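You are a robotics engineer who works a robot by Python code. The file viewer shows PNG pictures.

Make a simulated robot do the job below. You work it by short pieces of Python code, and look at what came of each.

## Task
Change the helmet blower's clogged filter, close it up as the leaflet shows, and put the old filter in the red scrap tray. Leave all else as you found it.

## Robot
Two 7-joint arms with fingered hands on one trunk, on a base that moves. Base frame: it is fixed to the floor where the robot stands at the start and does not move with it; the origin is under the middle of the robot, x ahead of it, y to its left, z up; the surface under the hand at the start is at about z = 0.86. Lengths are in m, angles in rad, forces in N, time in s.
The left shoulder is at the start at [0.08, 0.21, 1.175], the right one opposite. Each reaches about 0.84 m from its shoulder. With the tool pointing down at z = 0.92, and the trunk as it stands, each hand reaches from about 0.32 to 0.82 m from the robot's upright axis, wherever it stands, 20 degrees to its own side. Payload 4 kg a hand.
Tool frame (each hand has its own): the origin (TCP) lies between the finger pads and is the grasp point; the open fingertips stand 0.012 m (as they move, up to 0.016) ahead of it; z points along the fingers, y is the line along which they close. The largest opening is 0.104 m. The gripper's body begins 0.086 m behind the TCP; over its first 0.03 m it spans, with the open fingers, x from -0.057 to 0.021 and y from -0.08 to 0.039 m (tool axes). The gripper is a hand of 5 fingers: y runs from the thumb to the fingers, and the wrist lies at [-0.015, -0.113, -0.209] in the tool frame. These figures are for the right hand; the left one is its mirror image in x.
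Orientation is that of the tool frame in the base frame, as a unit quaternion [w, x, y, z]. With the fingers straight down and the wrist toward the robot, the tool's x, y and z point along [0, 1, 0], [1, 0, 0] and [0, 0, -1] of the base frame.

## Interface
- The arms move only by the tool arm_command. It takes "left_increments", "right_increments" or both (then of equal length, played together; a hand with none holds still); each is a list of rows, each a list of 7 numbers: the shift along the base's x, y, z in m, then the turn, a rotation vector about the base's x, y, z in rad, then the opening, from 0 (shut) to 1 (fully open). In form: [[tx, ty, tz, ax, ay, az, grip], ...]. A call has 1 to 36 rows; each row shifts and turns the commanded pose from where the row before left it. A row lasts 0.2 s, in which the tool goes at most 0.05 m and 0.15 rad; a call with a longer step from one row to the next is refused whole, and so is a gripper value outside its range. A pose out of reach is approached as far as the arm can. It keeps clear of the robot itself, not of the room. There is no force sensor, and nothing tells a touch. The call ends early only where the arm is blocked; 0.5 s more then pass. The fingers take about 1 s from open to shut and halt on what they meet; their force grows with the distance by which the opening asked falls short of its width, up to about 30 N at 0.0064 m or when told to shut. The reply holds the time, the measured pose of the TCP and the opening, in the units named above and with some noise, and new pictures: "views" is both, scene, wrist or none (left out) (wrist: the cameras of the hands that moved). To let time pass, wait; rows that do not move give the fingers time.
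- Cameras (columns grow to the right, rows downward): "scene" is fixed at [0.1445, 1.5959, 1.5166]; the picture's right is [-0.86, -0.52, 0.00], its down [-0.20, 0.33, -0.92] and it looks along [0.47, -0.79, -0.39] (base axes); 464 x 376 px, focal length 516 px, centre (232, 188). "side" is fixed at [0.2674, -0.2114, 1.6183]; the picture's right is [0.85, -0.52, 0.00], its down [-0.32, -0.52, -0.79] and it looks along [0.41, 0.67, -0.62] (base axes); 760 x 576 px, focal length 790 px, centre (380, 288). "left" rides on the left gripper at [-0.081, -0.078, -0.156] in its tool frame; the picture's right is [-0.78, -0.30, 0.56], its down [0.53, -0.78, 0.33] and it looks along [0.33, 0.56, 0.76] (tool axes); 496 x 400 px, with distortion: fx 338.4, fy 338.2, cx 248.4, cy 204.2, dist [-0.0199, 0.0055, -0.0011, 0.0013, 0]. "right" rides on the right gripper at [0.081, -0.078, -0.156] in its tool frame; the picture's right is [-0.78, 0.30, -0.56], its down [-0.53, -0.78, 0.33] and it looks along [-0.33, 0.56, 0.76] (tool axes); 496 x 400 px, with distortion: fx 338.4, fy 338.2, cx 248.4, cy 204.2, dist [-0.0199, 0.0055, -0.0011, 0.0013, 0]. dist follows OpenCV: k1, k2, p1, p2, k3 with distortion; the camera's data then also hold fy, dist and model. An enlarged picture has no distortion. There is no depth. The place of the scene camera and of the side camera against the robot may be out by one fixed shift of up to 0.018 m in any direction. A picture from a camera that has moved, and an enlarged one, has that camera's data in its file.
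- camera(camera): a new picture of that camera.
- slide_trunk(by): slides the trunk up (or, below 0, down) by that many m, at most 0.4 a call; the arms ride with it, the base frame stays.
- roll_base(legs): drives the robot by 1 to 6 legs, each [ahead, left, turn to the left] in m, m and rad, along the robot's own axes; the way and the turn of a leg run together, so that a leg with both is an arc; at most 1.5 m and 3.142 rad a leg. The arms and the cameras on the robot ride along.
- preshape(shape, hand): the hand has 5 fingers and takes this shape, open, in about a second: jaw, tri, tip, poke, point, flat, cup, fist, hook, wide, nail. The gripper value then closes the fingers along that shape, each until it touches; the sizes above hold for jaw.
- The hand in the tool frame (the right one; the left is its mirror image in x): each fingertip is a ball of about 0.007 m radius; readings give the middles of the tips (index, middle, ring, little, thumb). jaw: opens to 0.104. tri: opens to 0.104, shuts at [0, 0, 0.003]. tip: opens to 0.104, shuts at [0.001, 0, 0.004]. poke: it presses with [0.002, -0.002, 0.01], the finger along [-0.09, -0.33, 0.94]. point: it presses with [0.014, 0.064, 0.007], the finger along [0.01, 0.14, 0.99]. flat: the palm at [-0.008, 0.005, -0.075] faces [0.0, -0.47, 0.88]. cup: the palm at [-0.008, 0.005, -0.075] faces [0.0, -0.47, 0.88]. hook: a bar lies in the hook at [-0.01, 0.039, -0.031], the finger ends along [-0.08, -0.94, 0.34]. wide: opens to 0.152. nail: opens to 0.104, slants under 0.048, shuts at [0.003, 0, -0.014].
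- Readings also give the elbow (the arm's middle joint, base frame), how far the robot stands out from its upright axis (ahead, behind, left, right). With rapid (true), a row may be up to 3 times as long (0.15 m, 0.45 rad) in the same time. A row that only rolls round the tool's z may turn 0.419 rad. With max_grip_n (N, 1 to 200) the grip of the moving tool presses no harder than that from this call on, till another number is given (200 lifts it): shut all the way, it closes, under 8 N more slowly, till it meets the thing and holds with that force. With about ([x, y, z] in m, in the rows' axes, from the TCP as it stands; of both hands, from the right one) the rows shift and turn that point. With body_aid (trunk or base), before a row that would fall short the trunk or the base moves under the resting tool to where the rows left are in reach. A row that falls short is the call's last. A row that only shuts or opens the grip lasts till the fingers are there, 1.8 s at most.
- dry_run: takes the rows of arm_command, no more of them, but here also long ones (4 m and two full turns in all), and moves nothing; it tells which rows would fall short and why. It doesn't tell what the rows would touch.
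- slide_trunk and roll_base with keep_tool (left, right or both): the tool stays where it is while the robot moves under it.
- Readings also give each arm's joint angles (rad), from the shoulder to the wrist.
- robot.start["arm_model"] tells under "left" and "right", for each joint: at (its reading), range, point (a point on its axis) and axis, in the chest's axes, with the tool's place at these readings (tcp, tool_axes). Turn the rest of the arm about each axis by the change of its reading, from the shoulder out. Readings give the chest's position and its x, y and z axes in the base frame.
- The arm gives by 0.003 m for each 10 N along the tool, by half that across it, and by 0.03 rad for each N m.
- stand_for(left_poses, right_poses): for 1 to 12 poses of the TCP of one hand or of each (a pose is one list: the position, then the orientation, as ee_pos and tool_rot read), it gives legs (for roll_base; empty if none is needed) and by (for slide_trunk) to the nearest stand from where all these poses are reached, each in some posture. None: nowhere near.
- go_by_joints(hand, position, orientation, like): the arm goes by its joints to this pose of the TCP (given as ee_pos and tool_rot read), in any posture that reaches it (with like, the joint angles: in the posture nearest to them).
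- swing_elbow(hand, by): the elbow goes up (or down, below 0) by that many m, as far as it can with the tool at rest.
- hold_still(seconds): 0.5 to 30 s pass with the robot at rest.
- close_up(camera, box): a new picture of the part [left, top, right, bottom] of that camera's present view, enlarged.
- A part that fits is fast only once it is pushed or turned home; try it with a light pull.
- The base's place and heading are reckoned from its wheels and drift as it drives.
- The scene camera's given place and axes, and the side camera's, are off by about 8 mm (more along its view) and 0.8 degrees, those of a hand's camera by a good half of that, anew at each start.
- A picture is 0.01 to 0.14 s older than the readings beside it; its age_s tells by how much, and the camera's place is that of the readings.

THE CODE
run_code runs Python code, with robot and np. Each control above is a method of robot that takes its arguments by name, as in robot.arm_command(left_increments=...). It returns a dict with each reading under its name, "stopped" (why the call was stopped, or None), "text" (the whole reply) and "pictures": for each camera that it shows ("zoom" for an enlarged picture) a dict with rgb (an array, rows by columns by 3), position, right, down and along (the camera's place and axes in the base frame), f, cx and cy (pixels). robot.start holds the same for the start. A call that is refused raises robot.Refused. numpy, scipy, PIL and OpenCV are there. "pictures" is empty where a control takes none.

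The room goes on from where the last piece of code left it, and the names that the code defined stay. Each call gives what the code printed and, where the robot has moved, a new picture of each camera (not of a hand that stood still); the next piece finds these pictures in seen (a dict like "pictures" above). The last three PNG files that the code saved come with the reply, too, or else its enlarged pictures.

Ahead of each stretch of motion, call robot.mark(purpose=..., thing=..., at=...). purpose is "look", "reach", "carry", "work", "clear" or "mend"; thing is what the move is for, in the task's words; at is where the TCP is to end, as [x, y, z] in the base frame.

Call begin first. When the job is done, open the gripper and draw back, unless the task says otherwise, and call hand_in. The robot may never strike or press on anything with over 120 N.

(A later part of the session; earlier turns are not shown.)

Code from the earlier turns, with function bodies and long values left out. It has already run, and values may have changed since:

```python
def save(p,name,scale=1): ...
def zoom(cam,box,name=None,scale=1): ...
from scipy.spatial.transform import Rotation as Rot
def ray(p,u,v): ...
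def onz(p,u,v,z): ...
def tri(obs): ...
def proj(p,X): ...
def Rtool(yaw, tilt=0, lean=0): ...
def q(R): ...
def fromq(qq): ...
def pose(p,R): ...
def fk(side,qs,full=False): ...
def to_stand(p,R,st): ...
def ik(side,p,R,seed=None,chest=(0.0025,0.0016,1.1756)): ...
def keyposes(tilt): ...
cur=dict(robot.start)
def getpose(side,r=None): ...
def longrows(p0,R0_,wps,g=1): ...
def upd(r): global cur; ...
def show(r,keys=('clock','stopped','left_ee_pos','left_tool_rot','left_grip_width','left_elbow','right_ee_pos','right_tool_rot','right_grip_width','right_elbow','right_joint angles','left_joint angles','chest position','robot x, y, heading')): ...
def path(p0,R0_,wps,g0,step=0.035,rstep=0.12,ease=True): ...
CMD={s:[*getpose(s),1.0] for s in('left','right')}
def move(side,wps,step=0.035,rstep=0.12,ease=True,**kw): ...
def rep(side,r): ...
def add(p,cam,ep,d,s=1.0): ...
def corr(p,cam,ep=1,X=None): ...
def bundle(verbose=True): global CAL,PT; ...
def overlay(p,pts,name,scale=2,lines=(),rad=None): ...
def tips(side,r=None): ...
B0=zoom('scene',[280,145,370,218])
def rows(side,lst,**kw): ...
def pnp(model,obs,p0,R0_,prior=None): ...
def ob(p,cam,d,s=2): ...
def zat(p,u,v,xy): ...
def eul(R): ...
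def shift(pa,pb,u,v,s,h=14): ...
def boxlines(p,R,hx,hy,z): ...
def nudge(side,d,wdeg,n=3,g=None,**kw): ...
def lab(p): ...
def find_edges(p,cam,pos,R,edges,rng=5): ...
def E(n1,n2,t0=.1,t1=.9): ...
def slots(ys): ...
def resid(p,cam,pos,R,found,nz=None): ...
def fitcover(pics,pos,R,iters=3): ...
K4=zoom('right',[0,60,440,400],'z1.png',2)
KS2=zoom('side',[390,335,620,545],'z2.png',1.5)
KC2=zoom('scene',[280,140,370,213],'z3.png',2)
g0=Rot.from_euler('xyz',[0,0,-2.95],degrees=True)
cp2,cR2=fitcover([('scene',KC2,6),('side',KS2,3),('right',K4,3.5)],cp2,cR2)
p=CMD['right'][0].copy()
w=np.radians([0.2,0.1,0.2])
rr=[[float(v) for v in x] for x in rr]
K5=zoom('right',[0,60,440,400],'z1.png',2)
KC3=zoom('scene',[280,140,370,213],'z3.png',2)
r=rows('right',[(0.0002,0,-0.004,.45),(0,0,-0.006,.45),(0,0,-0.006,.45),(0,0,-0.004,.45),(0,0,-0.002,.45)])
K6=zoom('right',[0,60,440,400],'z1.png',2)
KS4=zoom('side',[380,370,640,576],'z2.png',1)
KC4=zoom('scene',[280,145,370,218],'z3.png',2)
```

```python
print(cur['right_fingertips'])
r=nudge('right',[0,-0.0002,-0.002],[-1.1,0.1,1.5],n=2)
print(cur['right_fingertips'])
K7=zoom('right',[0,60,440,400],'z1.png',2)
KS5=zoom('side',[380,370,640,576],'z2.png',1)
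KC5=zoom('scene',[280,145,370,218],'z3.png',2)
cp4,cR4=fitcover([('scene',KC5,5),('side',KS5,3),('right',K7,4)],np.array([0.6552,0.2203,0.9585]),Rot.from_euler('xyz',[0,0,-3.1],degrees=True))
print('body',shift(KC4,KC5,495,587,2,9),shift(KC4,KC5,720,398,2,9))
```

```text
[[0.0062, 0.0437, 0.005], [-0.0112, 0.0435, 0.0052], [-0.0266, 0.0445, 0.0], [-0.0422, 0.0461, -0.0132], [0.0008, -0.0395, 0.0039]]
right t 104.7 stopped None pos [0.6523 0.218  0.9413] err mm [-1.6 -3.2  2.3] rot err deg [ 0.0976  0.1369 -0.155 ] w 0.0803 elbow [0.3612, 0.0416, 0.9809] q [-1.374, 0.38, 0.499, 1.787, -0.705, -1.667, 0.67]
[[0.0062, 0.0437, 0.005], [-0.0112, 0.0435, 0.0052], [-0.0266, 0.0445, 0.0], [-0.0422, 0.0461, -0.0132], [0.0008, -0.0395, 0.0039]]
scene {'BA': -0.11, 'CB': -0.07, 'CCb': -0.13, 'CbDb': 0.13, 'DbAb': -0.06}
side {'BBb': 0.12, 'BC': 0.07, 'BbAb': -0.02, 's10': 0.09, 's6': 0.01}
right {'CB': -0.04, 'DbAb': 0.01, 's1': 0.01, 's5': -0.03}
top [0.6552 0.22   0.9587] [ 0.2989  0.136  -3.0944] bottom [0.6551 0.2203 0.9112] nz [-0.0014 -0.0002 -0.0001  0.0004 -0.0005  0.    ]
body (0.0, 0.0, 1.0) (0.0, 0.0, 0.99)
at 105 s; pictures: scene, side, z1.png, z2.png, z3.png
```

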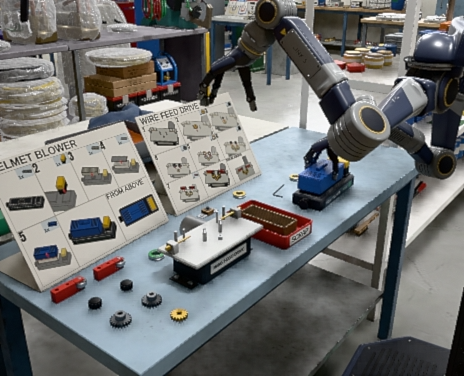

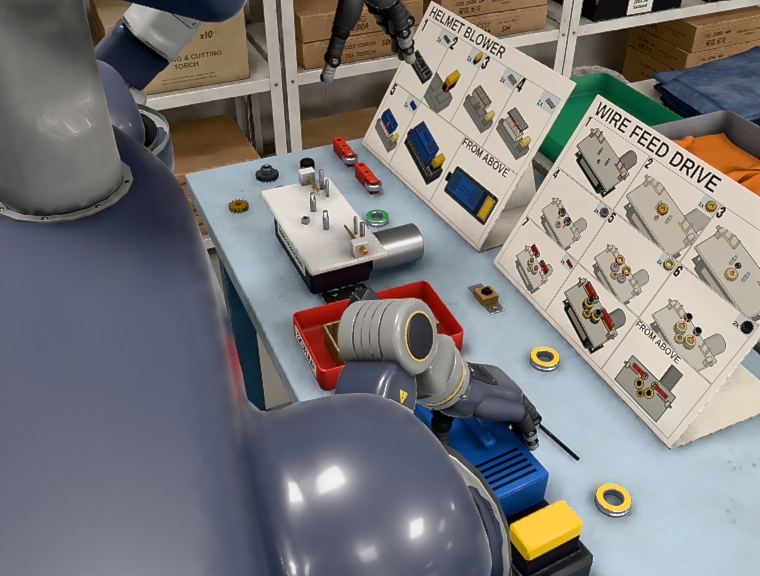

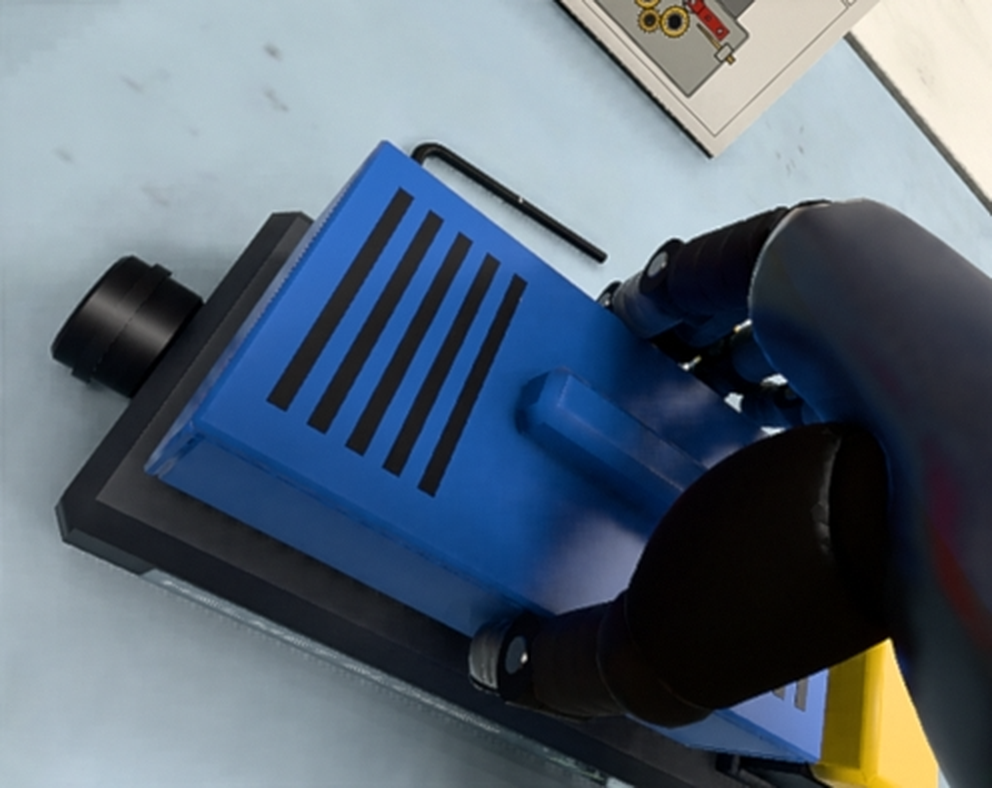

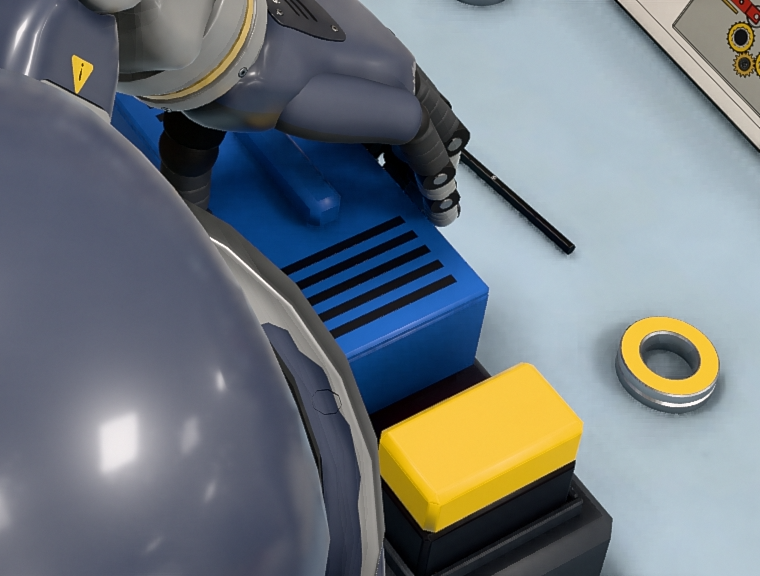

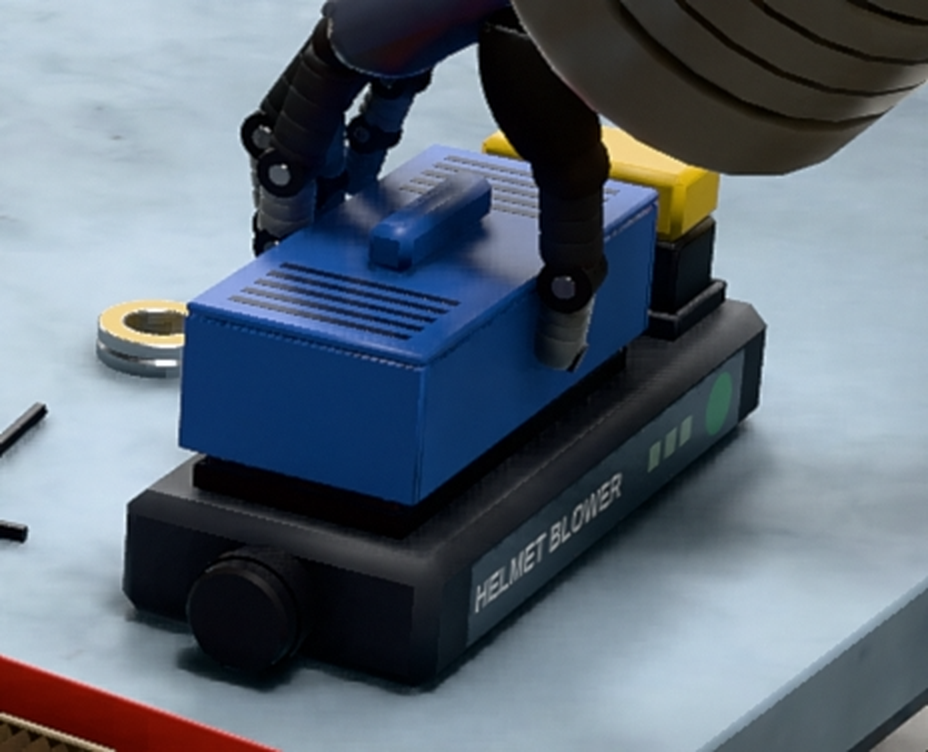

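```python
robot.mark(purpose='work',thing="helmet blower's cover",at=[0.653,0.218,0.927])
p=CMD['right'][0].copy();w=np.radians([-0.2,0,0])
rr=[[0.0002,0,-0.002,*w,.45],[0,0,-0.003,0,0,0,.45],[0,0,-0.003,0,0,0,.45],[0,0,-0.003,0,0,0,.45],[0,0,-0.002,0,0,0,.45]]
rr=[[float(v) for v in x] for x in rr]
r=upd(robot.arm_command(right_increments=rr));CMD['right']=[p+[0.0002,0,-0.013],Rot.from_rotvec(w)*CMD['right'][1],.45];rep('right',r)
def look(z,yaw=-3.1):
    k=zoom('right',[0,60,440,400],'z1.png',2);s=zoom('side',[380,370,640,576],'z2.png',1);c_=zoom('scene',[280,145,370,218],'z3.png',2)
    res=fitcover([('scene',c_,5),('side',s,3),('right',k,4)],np.array([0.6552,0.2201,z]),Rot.from_euler('xyz',[0,0,yaw],degrees=True))
    print('body',shift(KC4,c_,495,587,2,9),shift(KC4,c_,720,398,2,9));return k,s,c_,res
L1=look(0.947)
```

```text
right t 105.9 stopped None pos [0.6533 0.2186 0.9291] err mm [-0.8 -2.6  3.1] rot err deg [ 0.2936 -0.0254 -0.1513] w 0.08 elbow [0.3615, 0.0363, 0.9779] q [-1.377, 0.356, 0.501, 1.768, -0.695, -1.637, 0.702]
scene {'BA': -0.1, 'CB': 0.07, 'CCb': 0.1, 'CbDb': -1.14, 'DbAb': 0.08}
side {'BBb': 0.06, 'BC': 0.05, 'BbAb': -0.04, 's10': 0.04, 's6': 0.02}
right {'CB': -0.03, 'DbAb': 0.01, 's1': 0.01, 's5': -0.02}
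top [0.6556 0.2202 0.9468] [-0.0379 -0.0356 -2.7322] bottom [0.6556 0.2201 0.8993] nz [-0.0015 -0.0007 -0.0001  0.0005 -0.0003  0.0002]
body (0.0, 0.0, 1.0) (0.0, -0.25, 0.99)
at 106 s; pictures: scene, right, side, z1.png, z2.png, z3.png
```

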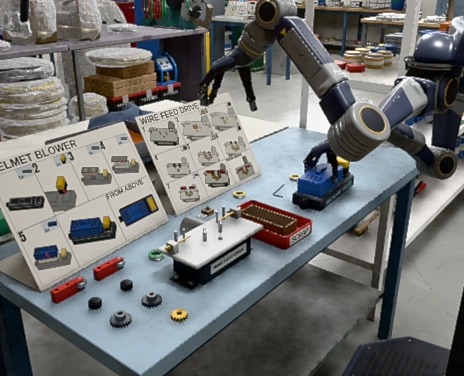

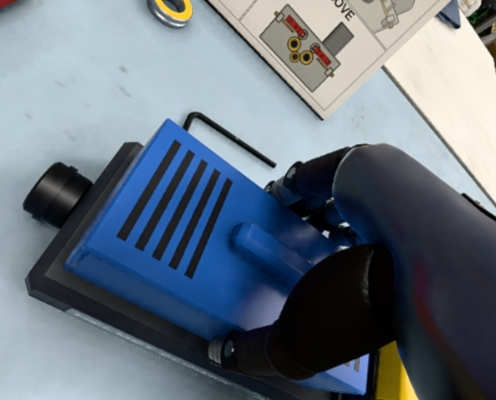

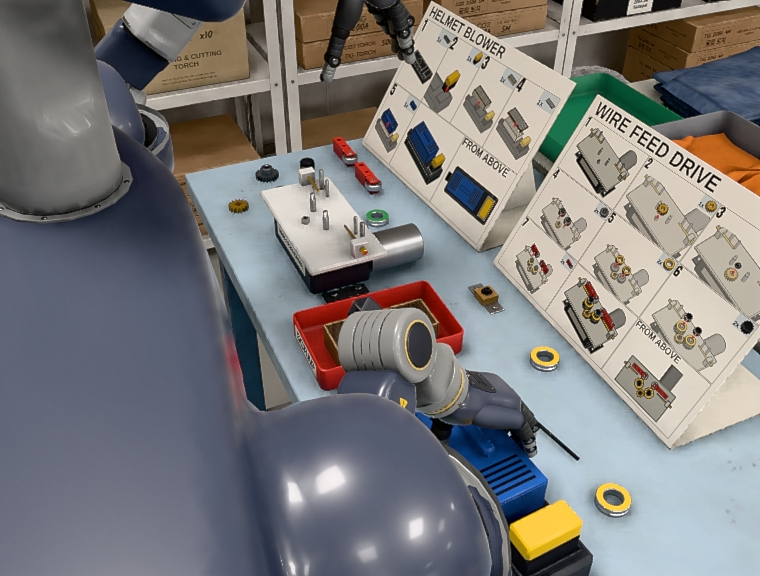

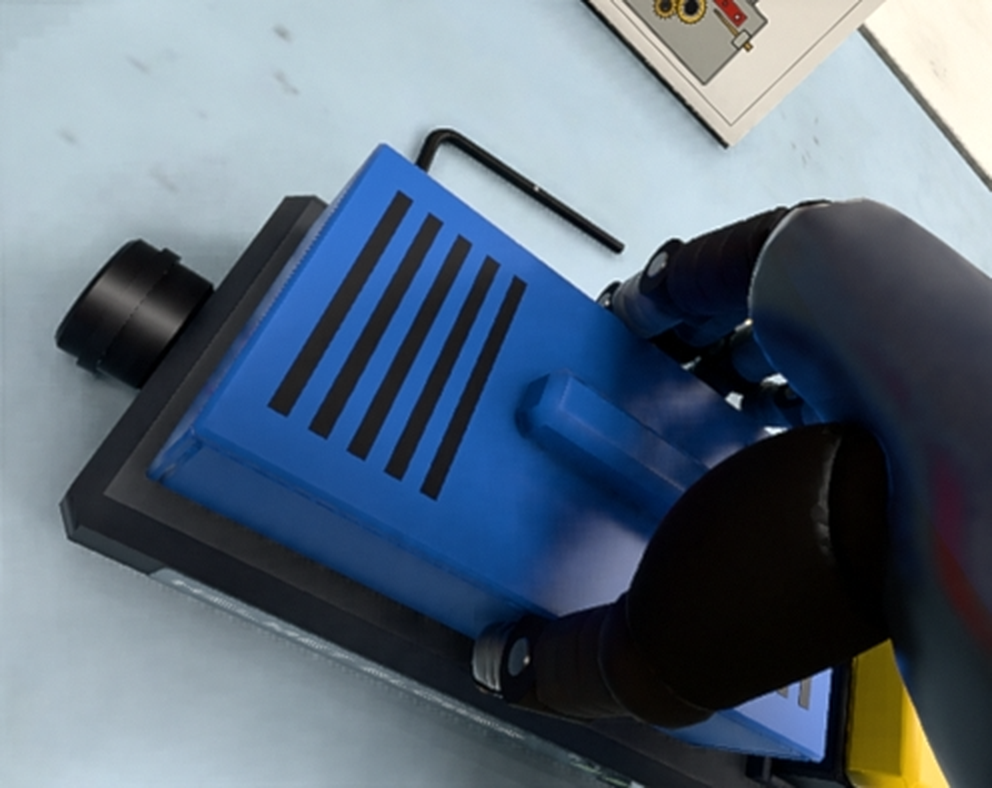

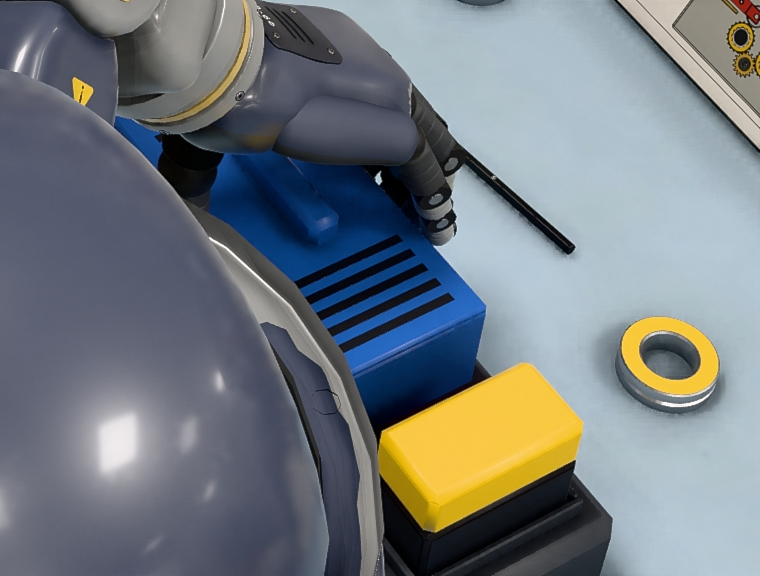

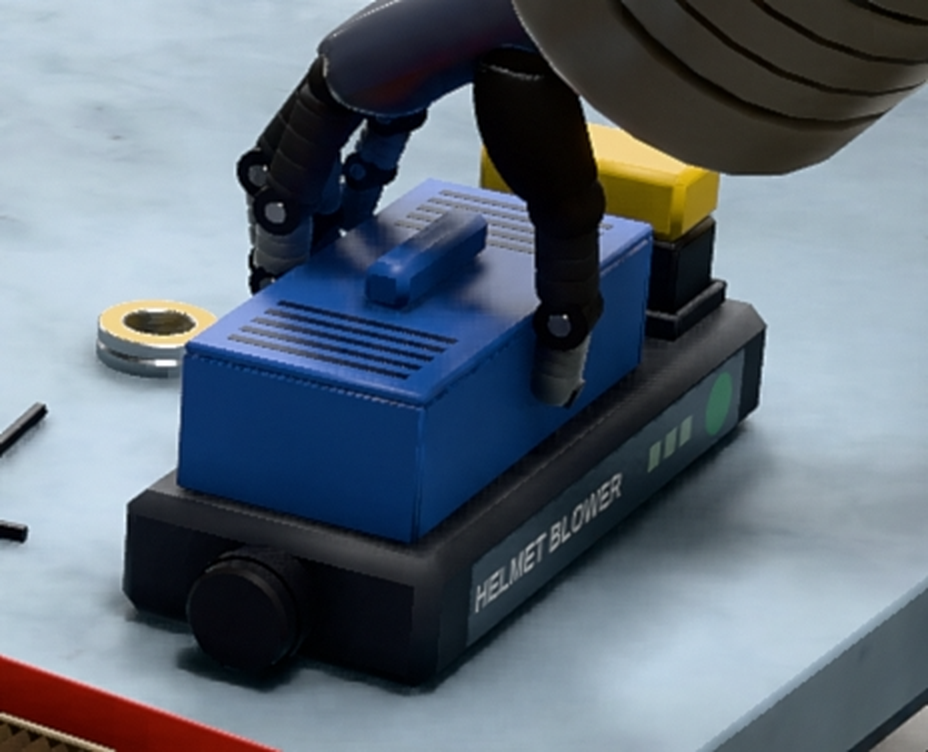

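```python
robot.mark(purpose='work',thing="helmet blower's cover",at=[0.653,0.218,0.925])
r=rows('right',[(0,0,-0.003,.45),(0,0,-0.003,.45),(0,0,-0.003,.45),(0,0,-0.002,.45),(0,0,0,.45)])
print(r['right_fingertips'])
L2=look(0.946)
for nm,(u,v) in dict(B=(432,188),C=(196,350),D=(425,403),rib=(390,285)).items(): print(nm,'vs before press',shift(L1[2],L2[2],u,v,2,7),'vs found',shift(B0,L2[2],u,v,2,7))
print('body vs found',shift(B0,L2[2],500,587,2,9),shift(B0,L2[2],720,398,2,9))
```

```text
right t 107.1 stopped None pos [0.6533 0.2205 0.9275] err mm [-0.8 -0.7 12.5] rot err deg [ 0.5284 -0.4303  0.1034] w 0.0761 elbow [0.359, 0.0357, 0.9768] q [-1.377, 0.347, 0.497, 1.763, -0.691, -1.618, 0.71]
[[0.0057, 0.0442, 0.0044], [-0.0108, 0.0439, 0.0038], [-0.0282, 0.0445, 0.0002], [-0.0422, 0.0461, -0.0132], [-0.0001, -0.0401, 0.004]]
scene {'BA': -0.2, 'CB': 0.02, 'CCb': 0.03, 'CbDb': -0.04, 'DbAb': 0.06}
side {'BBb': 0.07, 'BC': 0.08, 'BbAb': -0.01, 's10': 0.05, 's6': 0.02}
right {'CB': 0.01, 'DbAb': -0.01, 's1': 0.03, 's5': -0.03}
top [0.6554 0.2205 0.9461] [-0.0016 -0.1099 -2.6963] bottom [0.6555 0.2205 0.8986] nz [-0.0004  0.0002  0.0015 -0.0004 -0.0004  0.0001]
body (0.0, 0.0, 1.0) (0.0, -0.25, 0.99)
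B vs before press (0.0, 1.25, 0.97) vs found (-1.25, 0.0, 0.97)
C vs before press (-0.25, 1.25, 0.98) vs found (-2.25, 0.25, 0.97)
D vs before press (0.0, 2.0, 0.97) vs found (-3.25, 0.25, 0.9)
rib vs before press (0.25, 1.75, 0.99) vs found (-2.75, 0.0, 0.98)
body vs found (-4.25, 0.25, 0.96) (0.0, 1.75, 0.94)
at 107 s; pictures: scene, right, side, z1.png, z2.png, z3.png
```

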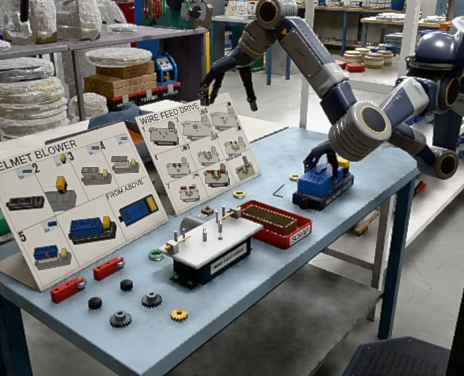

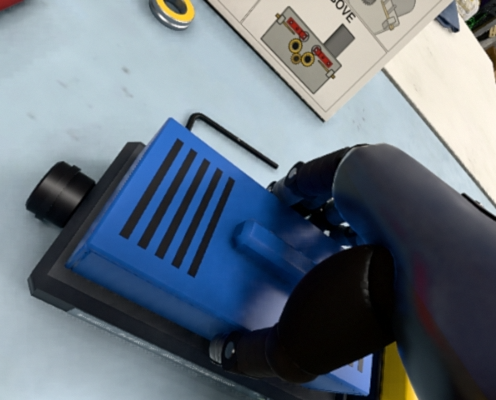

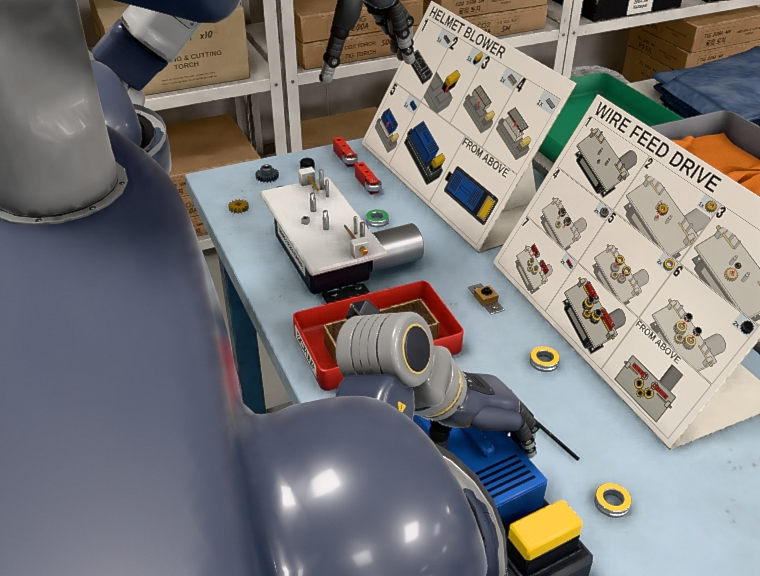

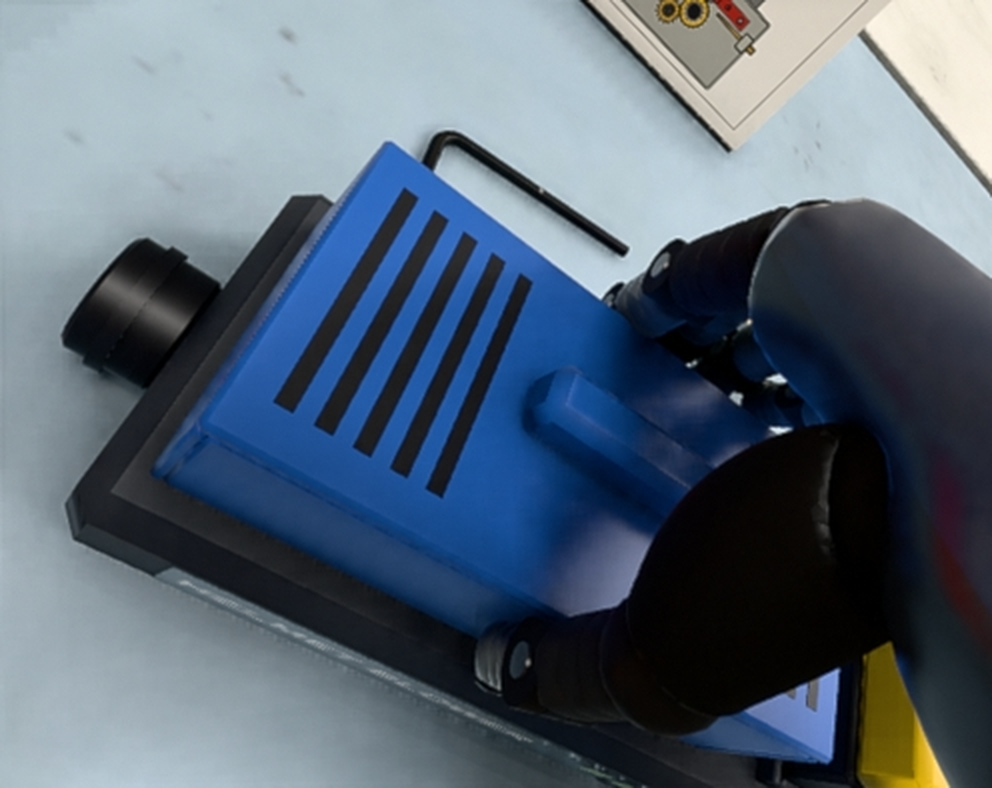

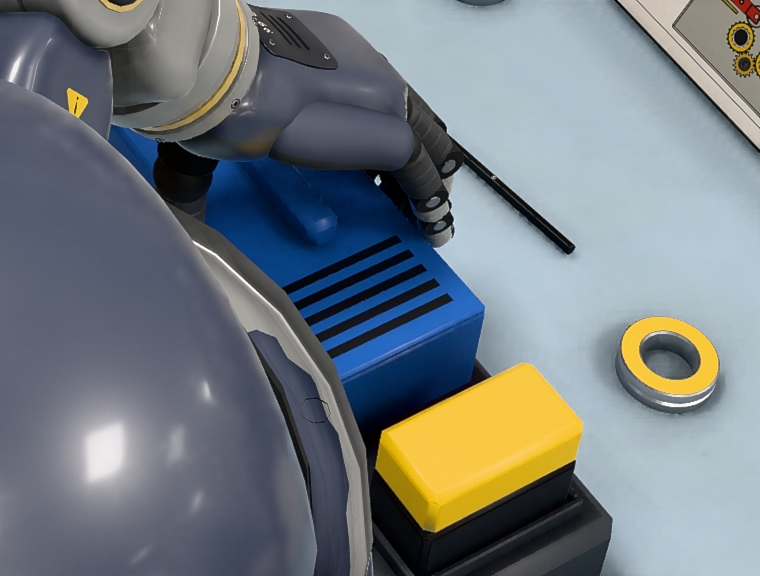

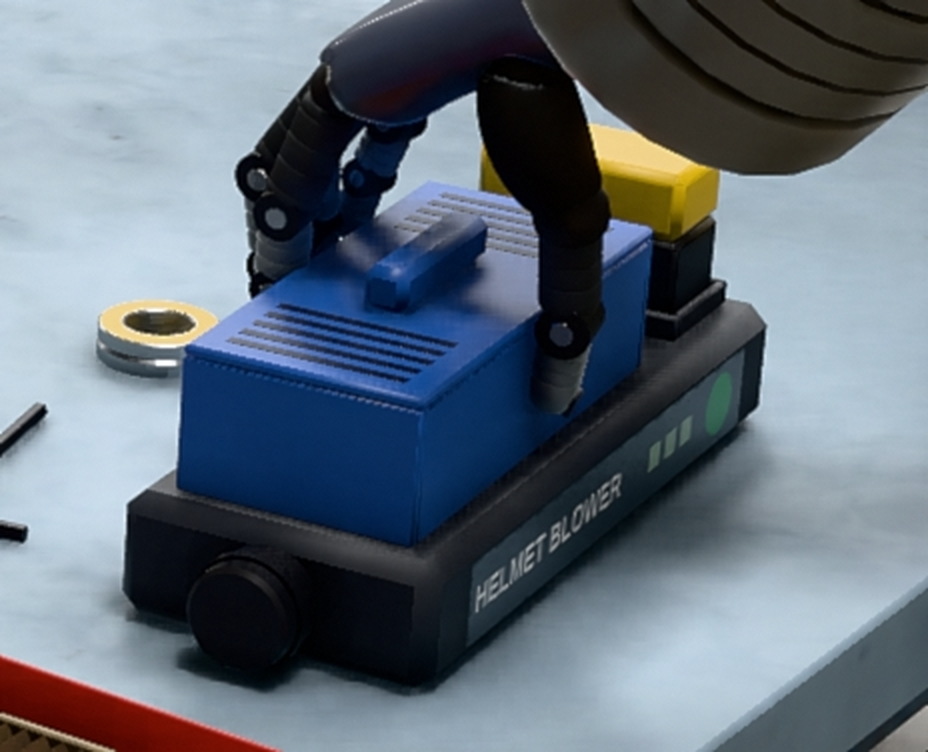

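```python
robot.mark(purpose='work',thing="helmet blower's cover (light pull)",at=[0.653,0.219,0.932])
r=rows('right',[(0,0,0.004,.45),(0,0,0.004,.45),(0,0,0.001,.45),(0,0,0,.45),(0,0,0,.45)],max_grip_n=1.5)
print(r['right_fingertips'])
KA=zoom('right',[0,60,440,400]);CA=zoom('scene',[280,145,370,218])
for nm,(u,v) in dict(B=(432,188),C=(196,350),D=(425,403),rib=(390,285)).items(): print(nm,'vs pressed',shift(L2[2],CA,u,v,2,7))
t=np.array(r['right_fingertips']);gap=(t[0,1]+t[1,1])/2-t[4,1]-0.014;print('gap',gap)
assert gap>0.0718
r=rows('right',[(0,0,0.002,.45),(0,0,0.002,.45),(0,0,0.002,.45),(0,0,0.001,.45)])
print(r['right_fingertips'])
L3=look(0.947)
for nm,(u,v) in dict(B=(432,188),C=(196,350),D=(425,403),rib=(390,285)).items(): print(nm,'vs pressed',shift(L2[2],L3[2],u,v,2,7))
```

```text
right t 108.6 stopped None pos [0.6515 0.2182 0.9268] err mm [-2.6 -3.   2.8] rot err deg [-0.034  -0.1674  0.339 ] w 0.0745 elbow [0.3598, 0.0337, 0.9765] q [-1.375, 0.346, 0.496, 1.768, -0.689, -1.628, 0.702]
[[0.0056, 0.0468, 0.0056], [-0.0106, 0.0462, 0.0048], [-0.0282, 0.0445, 0.0002], [-0.0425, 0.0446, -0.0136], [-0.0002, -0.0431, 0.0027]]
B vs pressed (0.0, 0.0, 0.99)
C vs pressed (0.0, 0.0, 1.0)
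D vs pressed (0.0, 0.0, 0.99)
rib vs pressed (0.0, 0.0, 1.0)
gap 0.0756
right t 109.9 stopped None pos [0.6536 0.2186 0.9302] err mm [-0.5 -2.6 -0.8] rot err deg [0.0549 0.0715 0.2538] w 0.0711 elbow [0.3578, 0.0363, 0.9755] q [-1.372, 0.358, 0.494, 1.777, -0.689, -1.646, 0.688]
[[0.0059, 0.0437, 0.0042], [-0.0109, 0.0434, 0.0044], [-0.0282, 0.0445, 0.0002], [-0.0428, 0.0429, -0.0133], [-0.0002, -0.0431, 0.0027]]
scene {'BA': -0.11, 'CB': -0.01, 'CCb': 0.04, 'CbDb': -0.03, 'DbAb': 0.05}
side {'BBb': 0.09, 'BC': 0.06, 'BbAb': -0.01, 's10': 0.05, 's6': 0.01}
right {'CB': -0.0, 'DbAb': 0.0, 's1': 0.02, 's5': -0.02}
top [0.6539 0.2205 0.9462] [-0.0001 -0.0923 -2.539 ] bottom [0.654  0.2205 0.8987] nz [-0.0009  0.0003  0.0001 -0.0005 -0.0005 -0.0001]
body (2.75, 0.5, 0.98) (2.0, -0.25, 0.99)
B vs pressed (1.25, 0.25, 0.96)
C vs pressed (2.25, 0.25, 0.98)
D vs pressed (3.5, 0.5, 0.93)
rib vs pressed (2.5, 0.25, 0.99)
at 110 s; pictures: scene, right, side, z1.png, z2.png, z3.png
```

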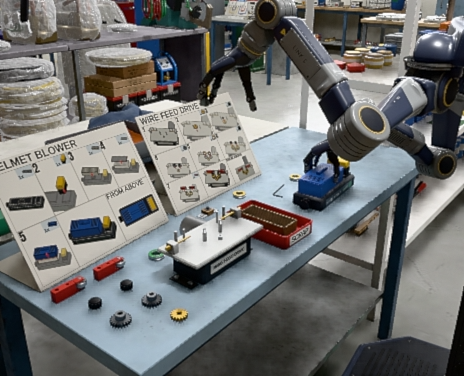

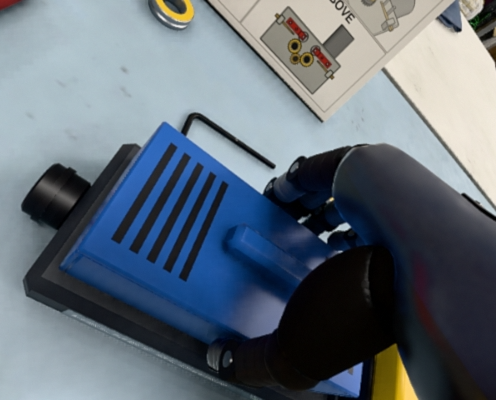

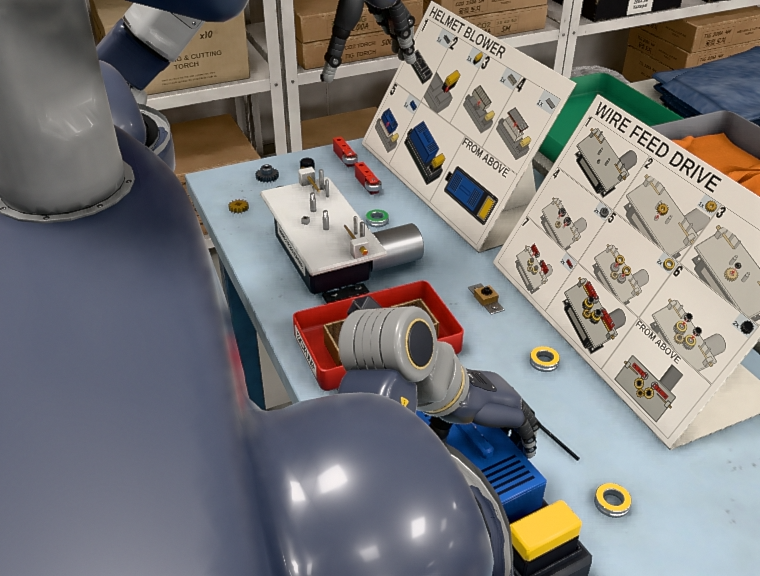

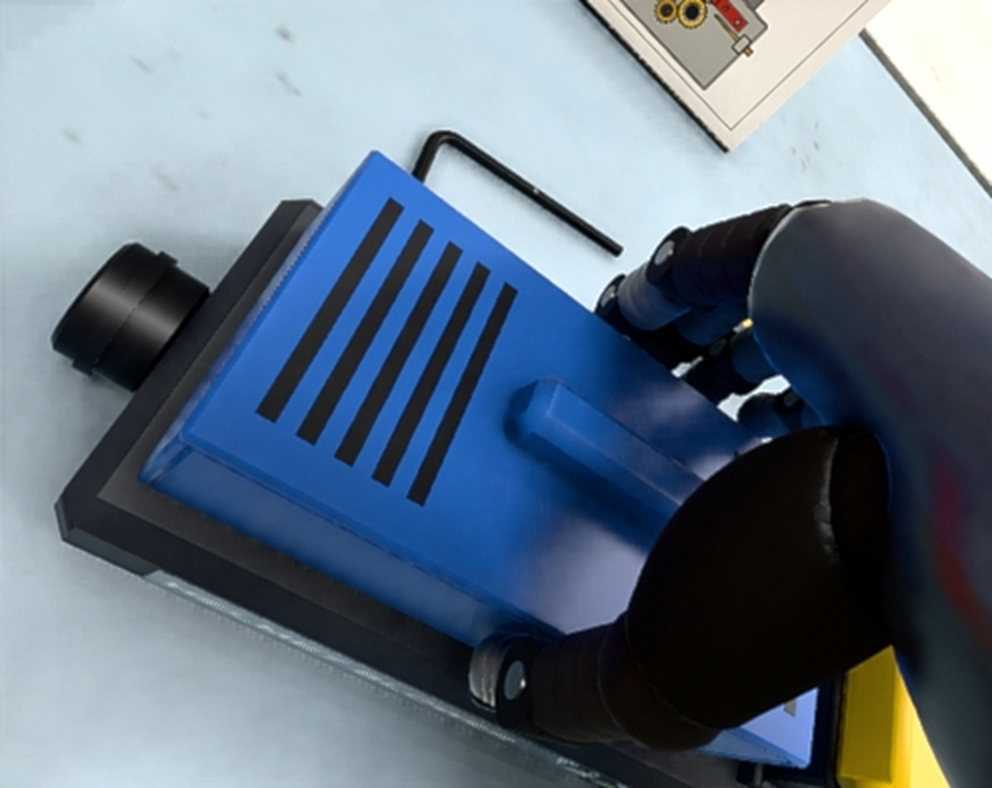

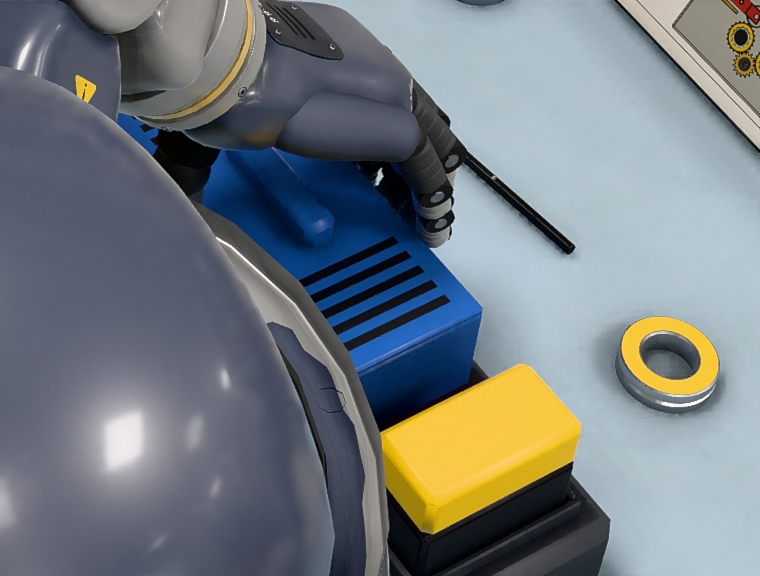

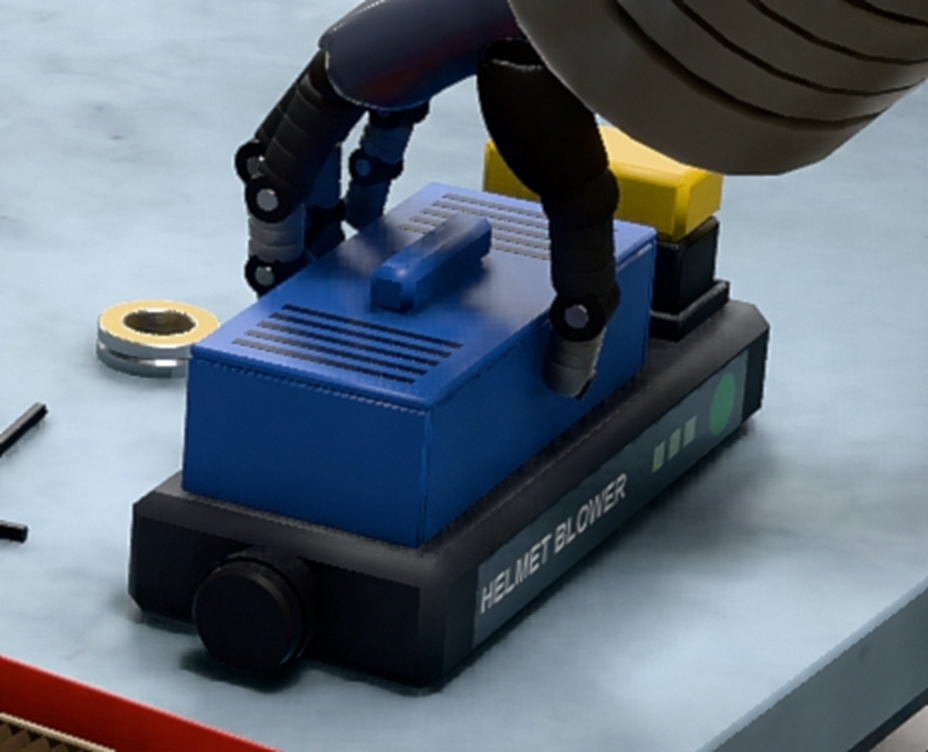

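```python
robot.mark(purpose='clear',thing="helmet blower's cover",at=[0.66,0.02,1.12])
r=rows('right',[(0,0,0,1.0)])
print(r['right_fingertips'])
t=np.array(r['right_fingertips']);assert t[0,1]>0.052 and t[4,1]<-0.052
p=CMD['right'][0].copy()
r=move('right',[([p[0],p[1],0.985],CMD['right'][1],1),([0.665,0.16,1.06],Rtool(-2),1),([0.69,-0.06,1.12],Rtool(0),1)],step=0.04)
s=zoom('side',[380,370,640,576],'z2.png',1);c_=zoom('scene',[280,145,370,218],'z3.png',2)
res=fitcover([('scene',c_,5),('side',s,3)],np.array([0.654,0.2205,0.9462]),Rot.from_euler('xyz',[0,0,-2.5],degrees=True))
for nm,(u,v) in dict(B=(432,188),C=(196,350),D=(425,403),rib=(390,285),body=(500,587),btn=(720,398)).items(): print(nm,'vs found',shift(B0,c_,u,v,2,7),'vs pull',shift(L3[2],c_,u,v,2,7))
TS2=zoom('side',[280,265,480,400],'z1.png',1)
```

```text
right t 111.1 stopped None pos [0.6527 0.2195 0.9325] err mm [-1.4 -1.7  1.5] rot err deg [ 0.1317 -0.0174  0.0109] w 0.0981 elbow [0.3588, 0.0401, 0.9778] q [-1.37, 0.361, 0.492, 1.775, -0.695, -1.646, 0.689]
[[0.0058, 0.0564, 0.004], [-0.0107, 0.0597, 0.0044], [-0.0292, 0.0585, 0.0001], [-0.0431, 0.0571, -0.0195], [-0.0003, -0.0594, 0.0021]]
right t 114.5 stopped None pos [ 0.6893 -0.0613  1.1207] err mm [-0.7 -1.3  0.7] rot err deg [-0.081  -0.4052  0.    ] w 0.0979 elbow [0.5283, 0.1788, 1.1783] q [-0.853, 1.312, 1.086, 2.218, -0.988, -1.855, -1.049]
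scene {'BA': -0.09, 'CB': 0.04, 'CCb': 0.05, 'CbDb': -0.03, 'DbAb': 0.05}
side {'BBb': 0.05, 'BC': 0.06, 'BbAb': -0.01, 's10': 0.03, 's6': 0.03}
top [0.6539 0.2205 0.9461] [-0.0115 -0.0764 -2.5347] bottom [0.654  0.2205 0.8986] nz [ 0.  0.  0.  0. -0. -0.]
B vs found (0.0, 0.5, 0.89) vs pull (-0.25, 0.0, 0.95)
C vs found (-0.25, 0.25, 0.99) vs pull (0.0, 0.0, 1.0)
D vs found (-0.75, 0.0, 0.96) vs pull (0.25, -0.75, 0.82)
rib vs found (-0.25, 0.25, 0.99) vs pull (0.0, 0.0, 0.99)
body vs found (-1.25, 0.5, 0.96) vs pull (0.0, 0.0, 1.0)
btn vs found (1.25, 3.25, 0.96) vs pull (0.0, -0.25, 0.98)
at 115 s; pictures: scene, right, side, z2.png, z3.png, z1.png
```

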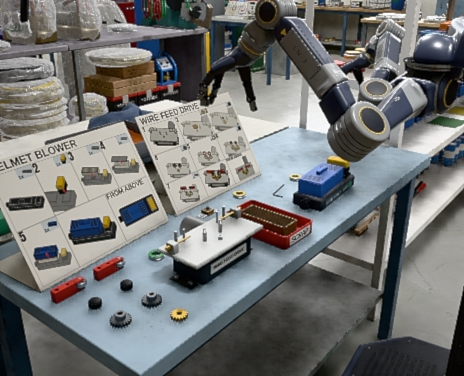

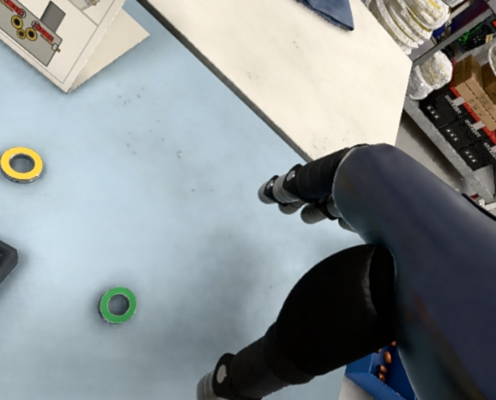

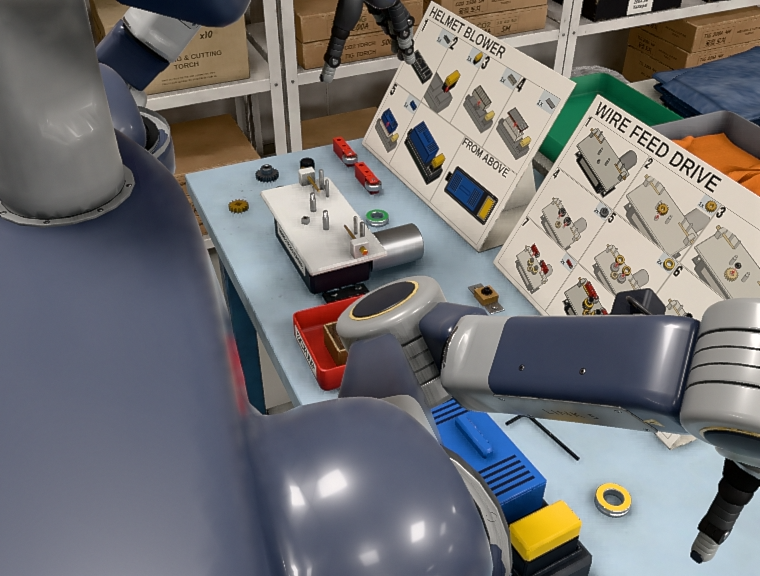

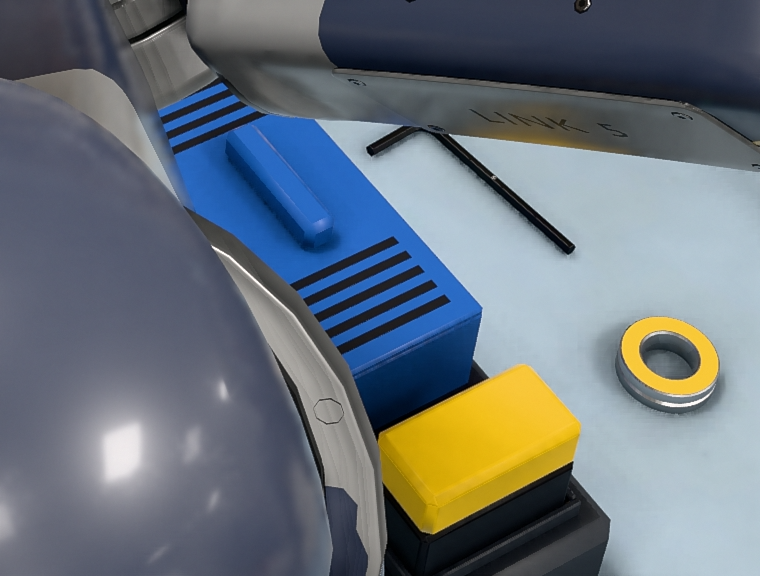

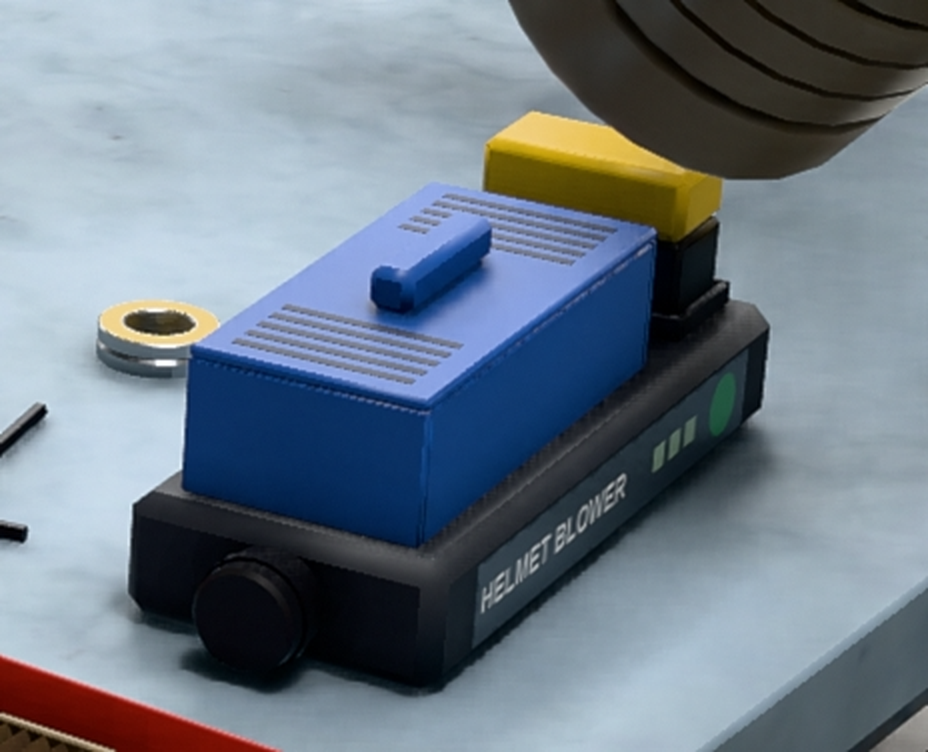

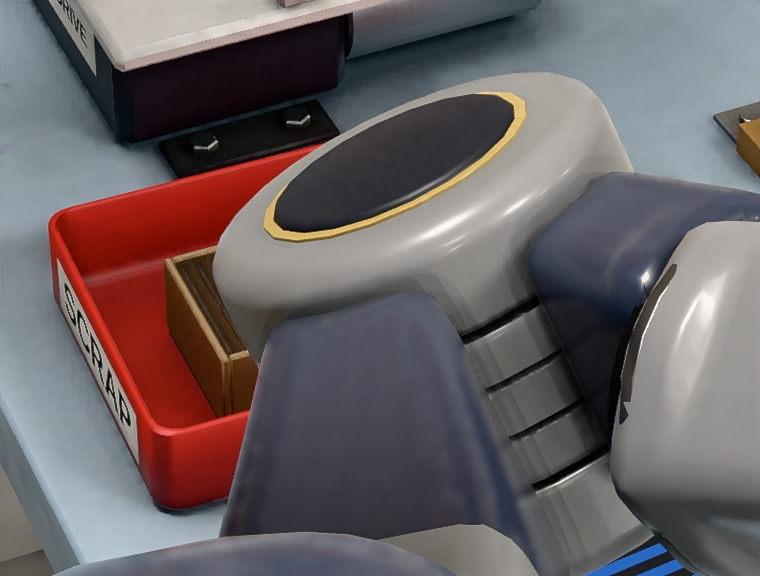

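Request:
hand_in()

```text
Handed in.
```

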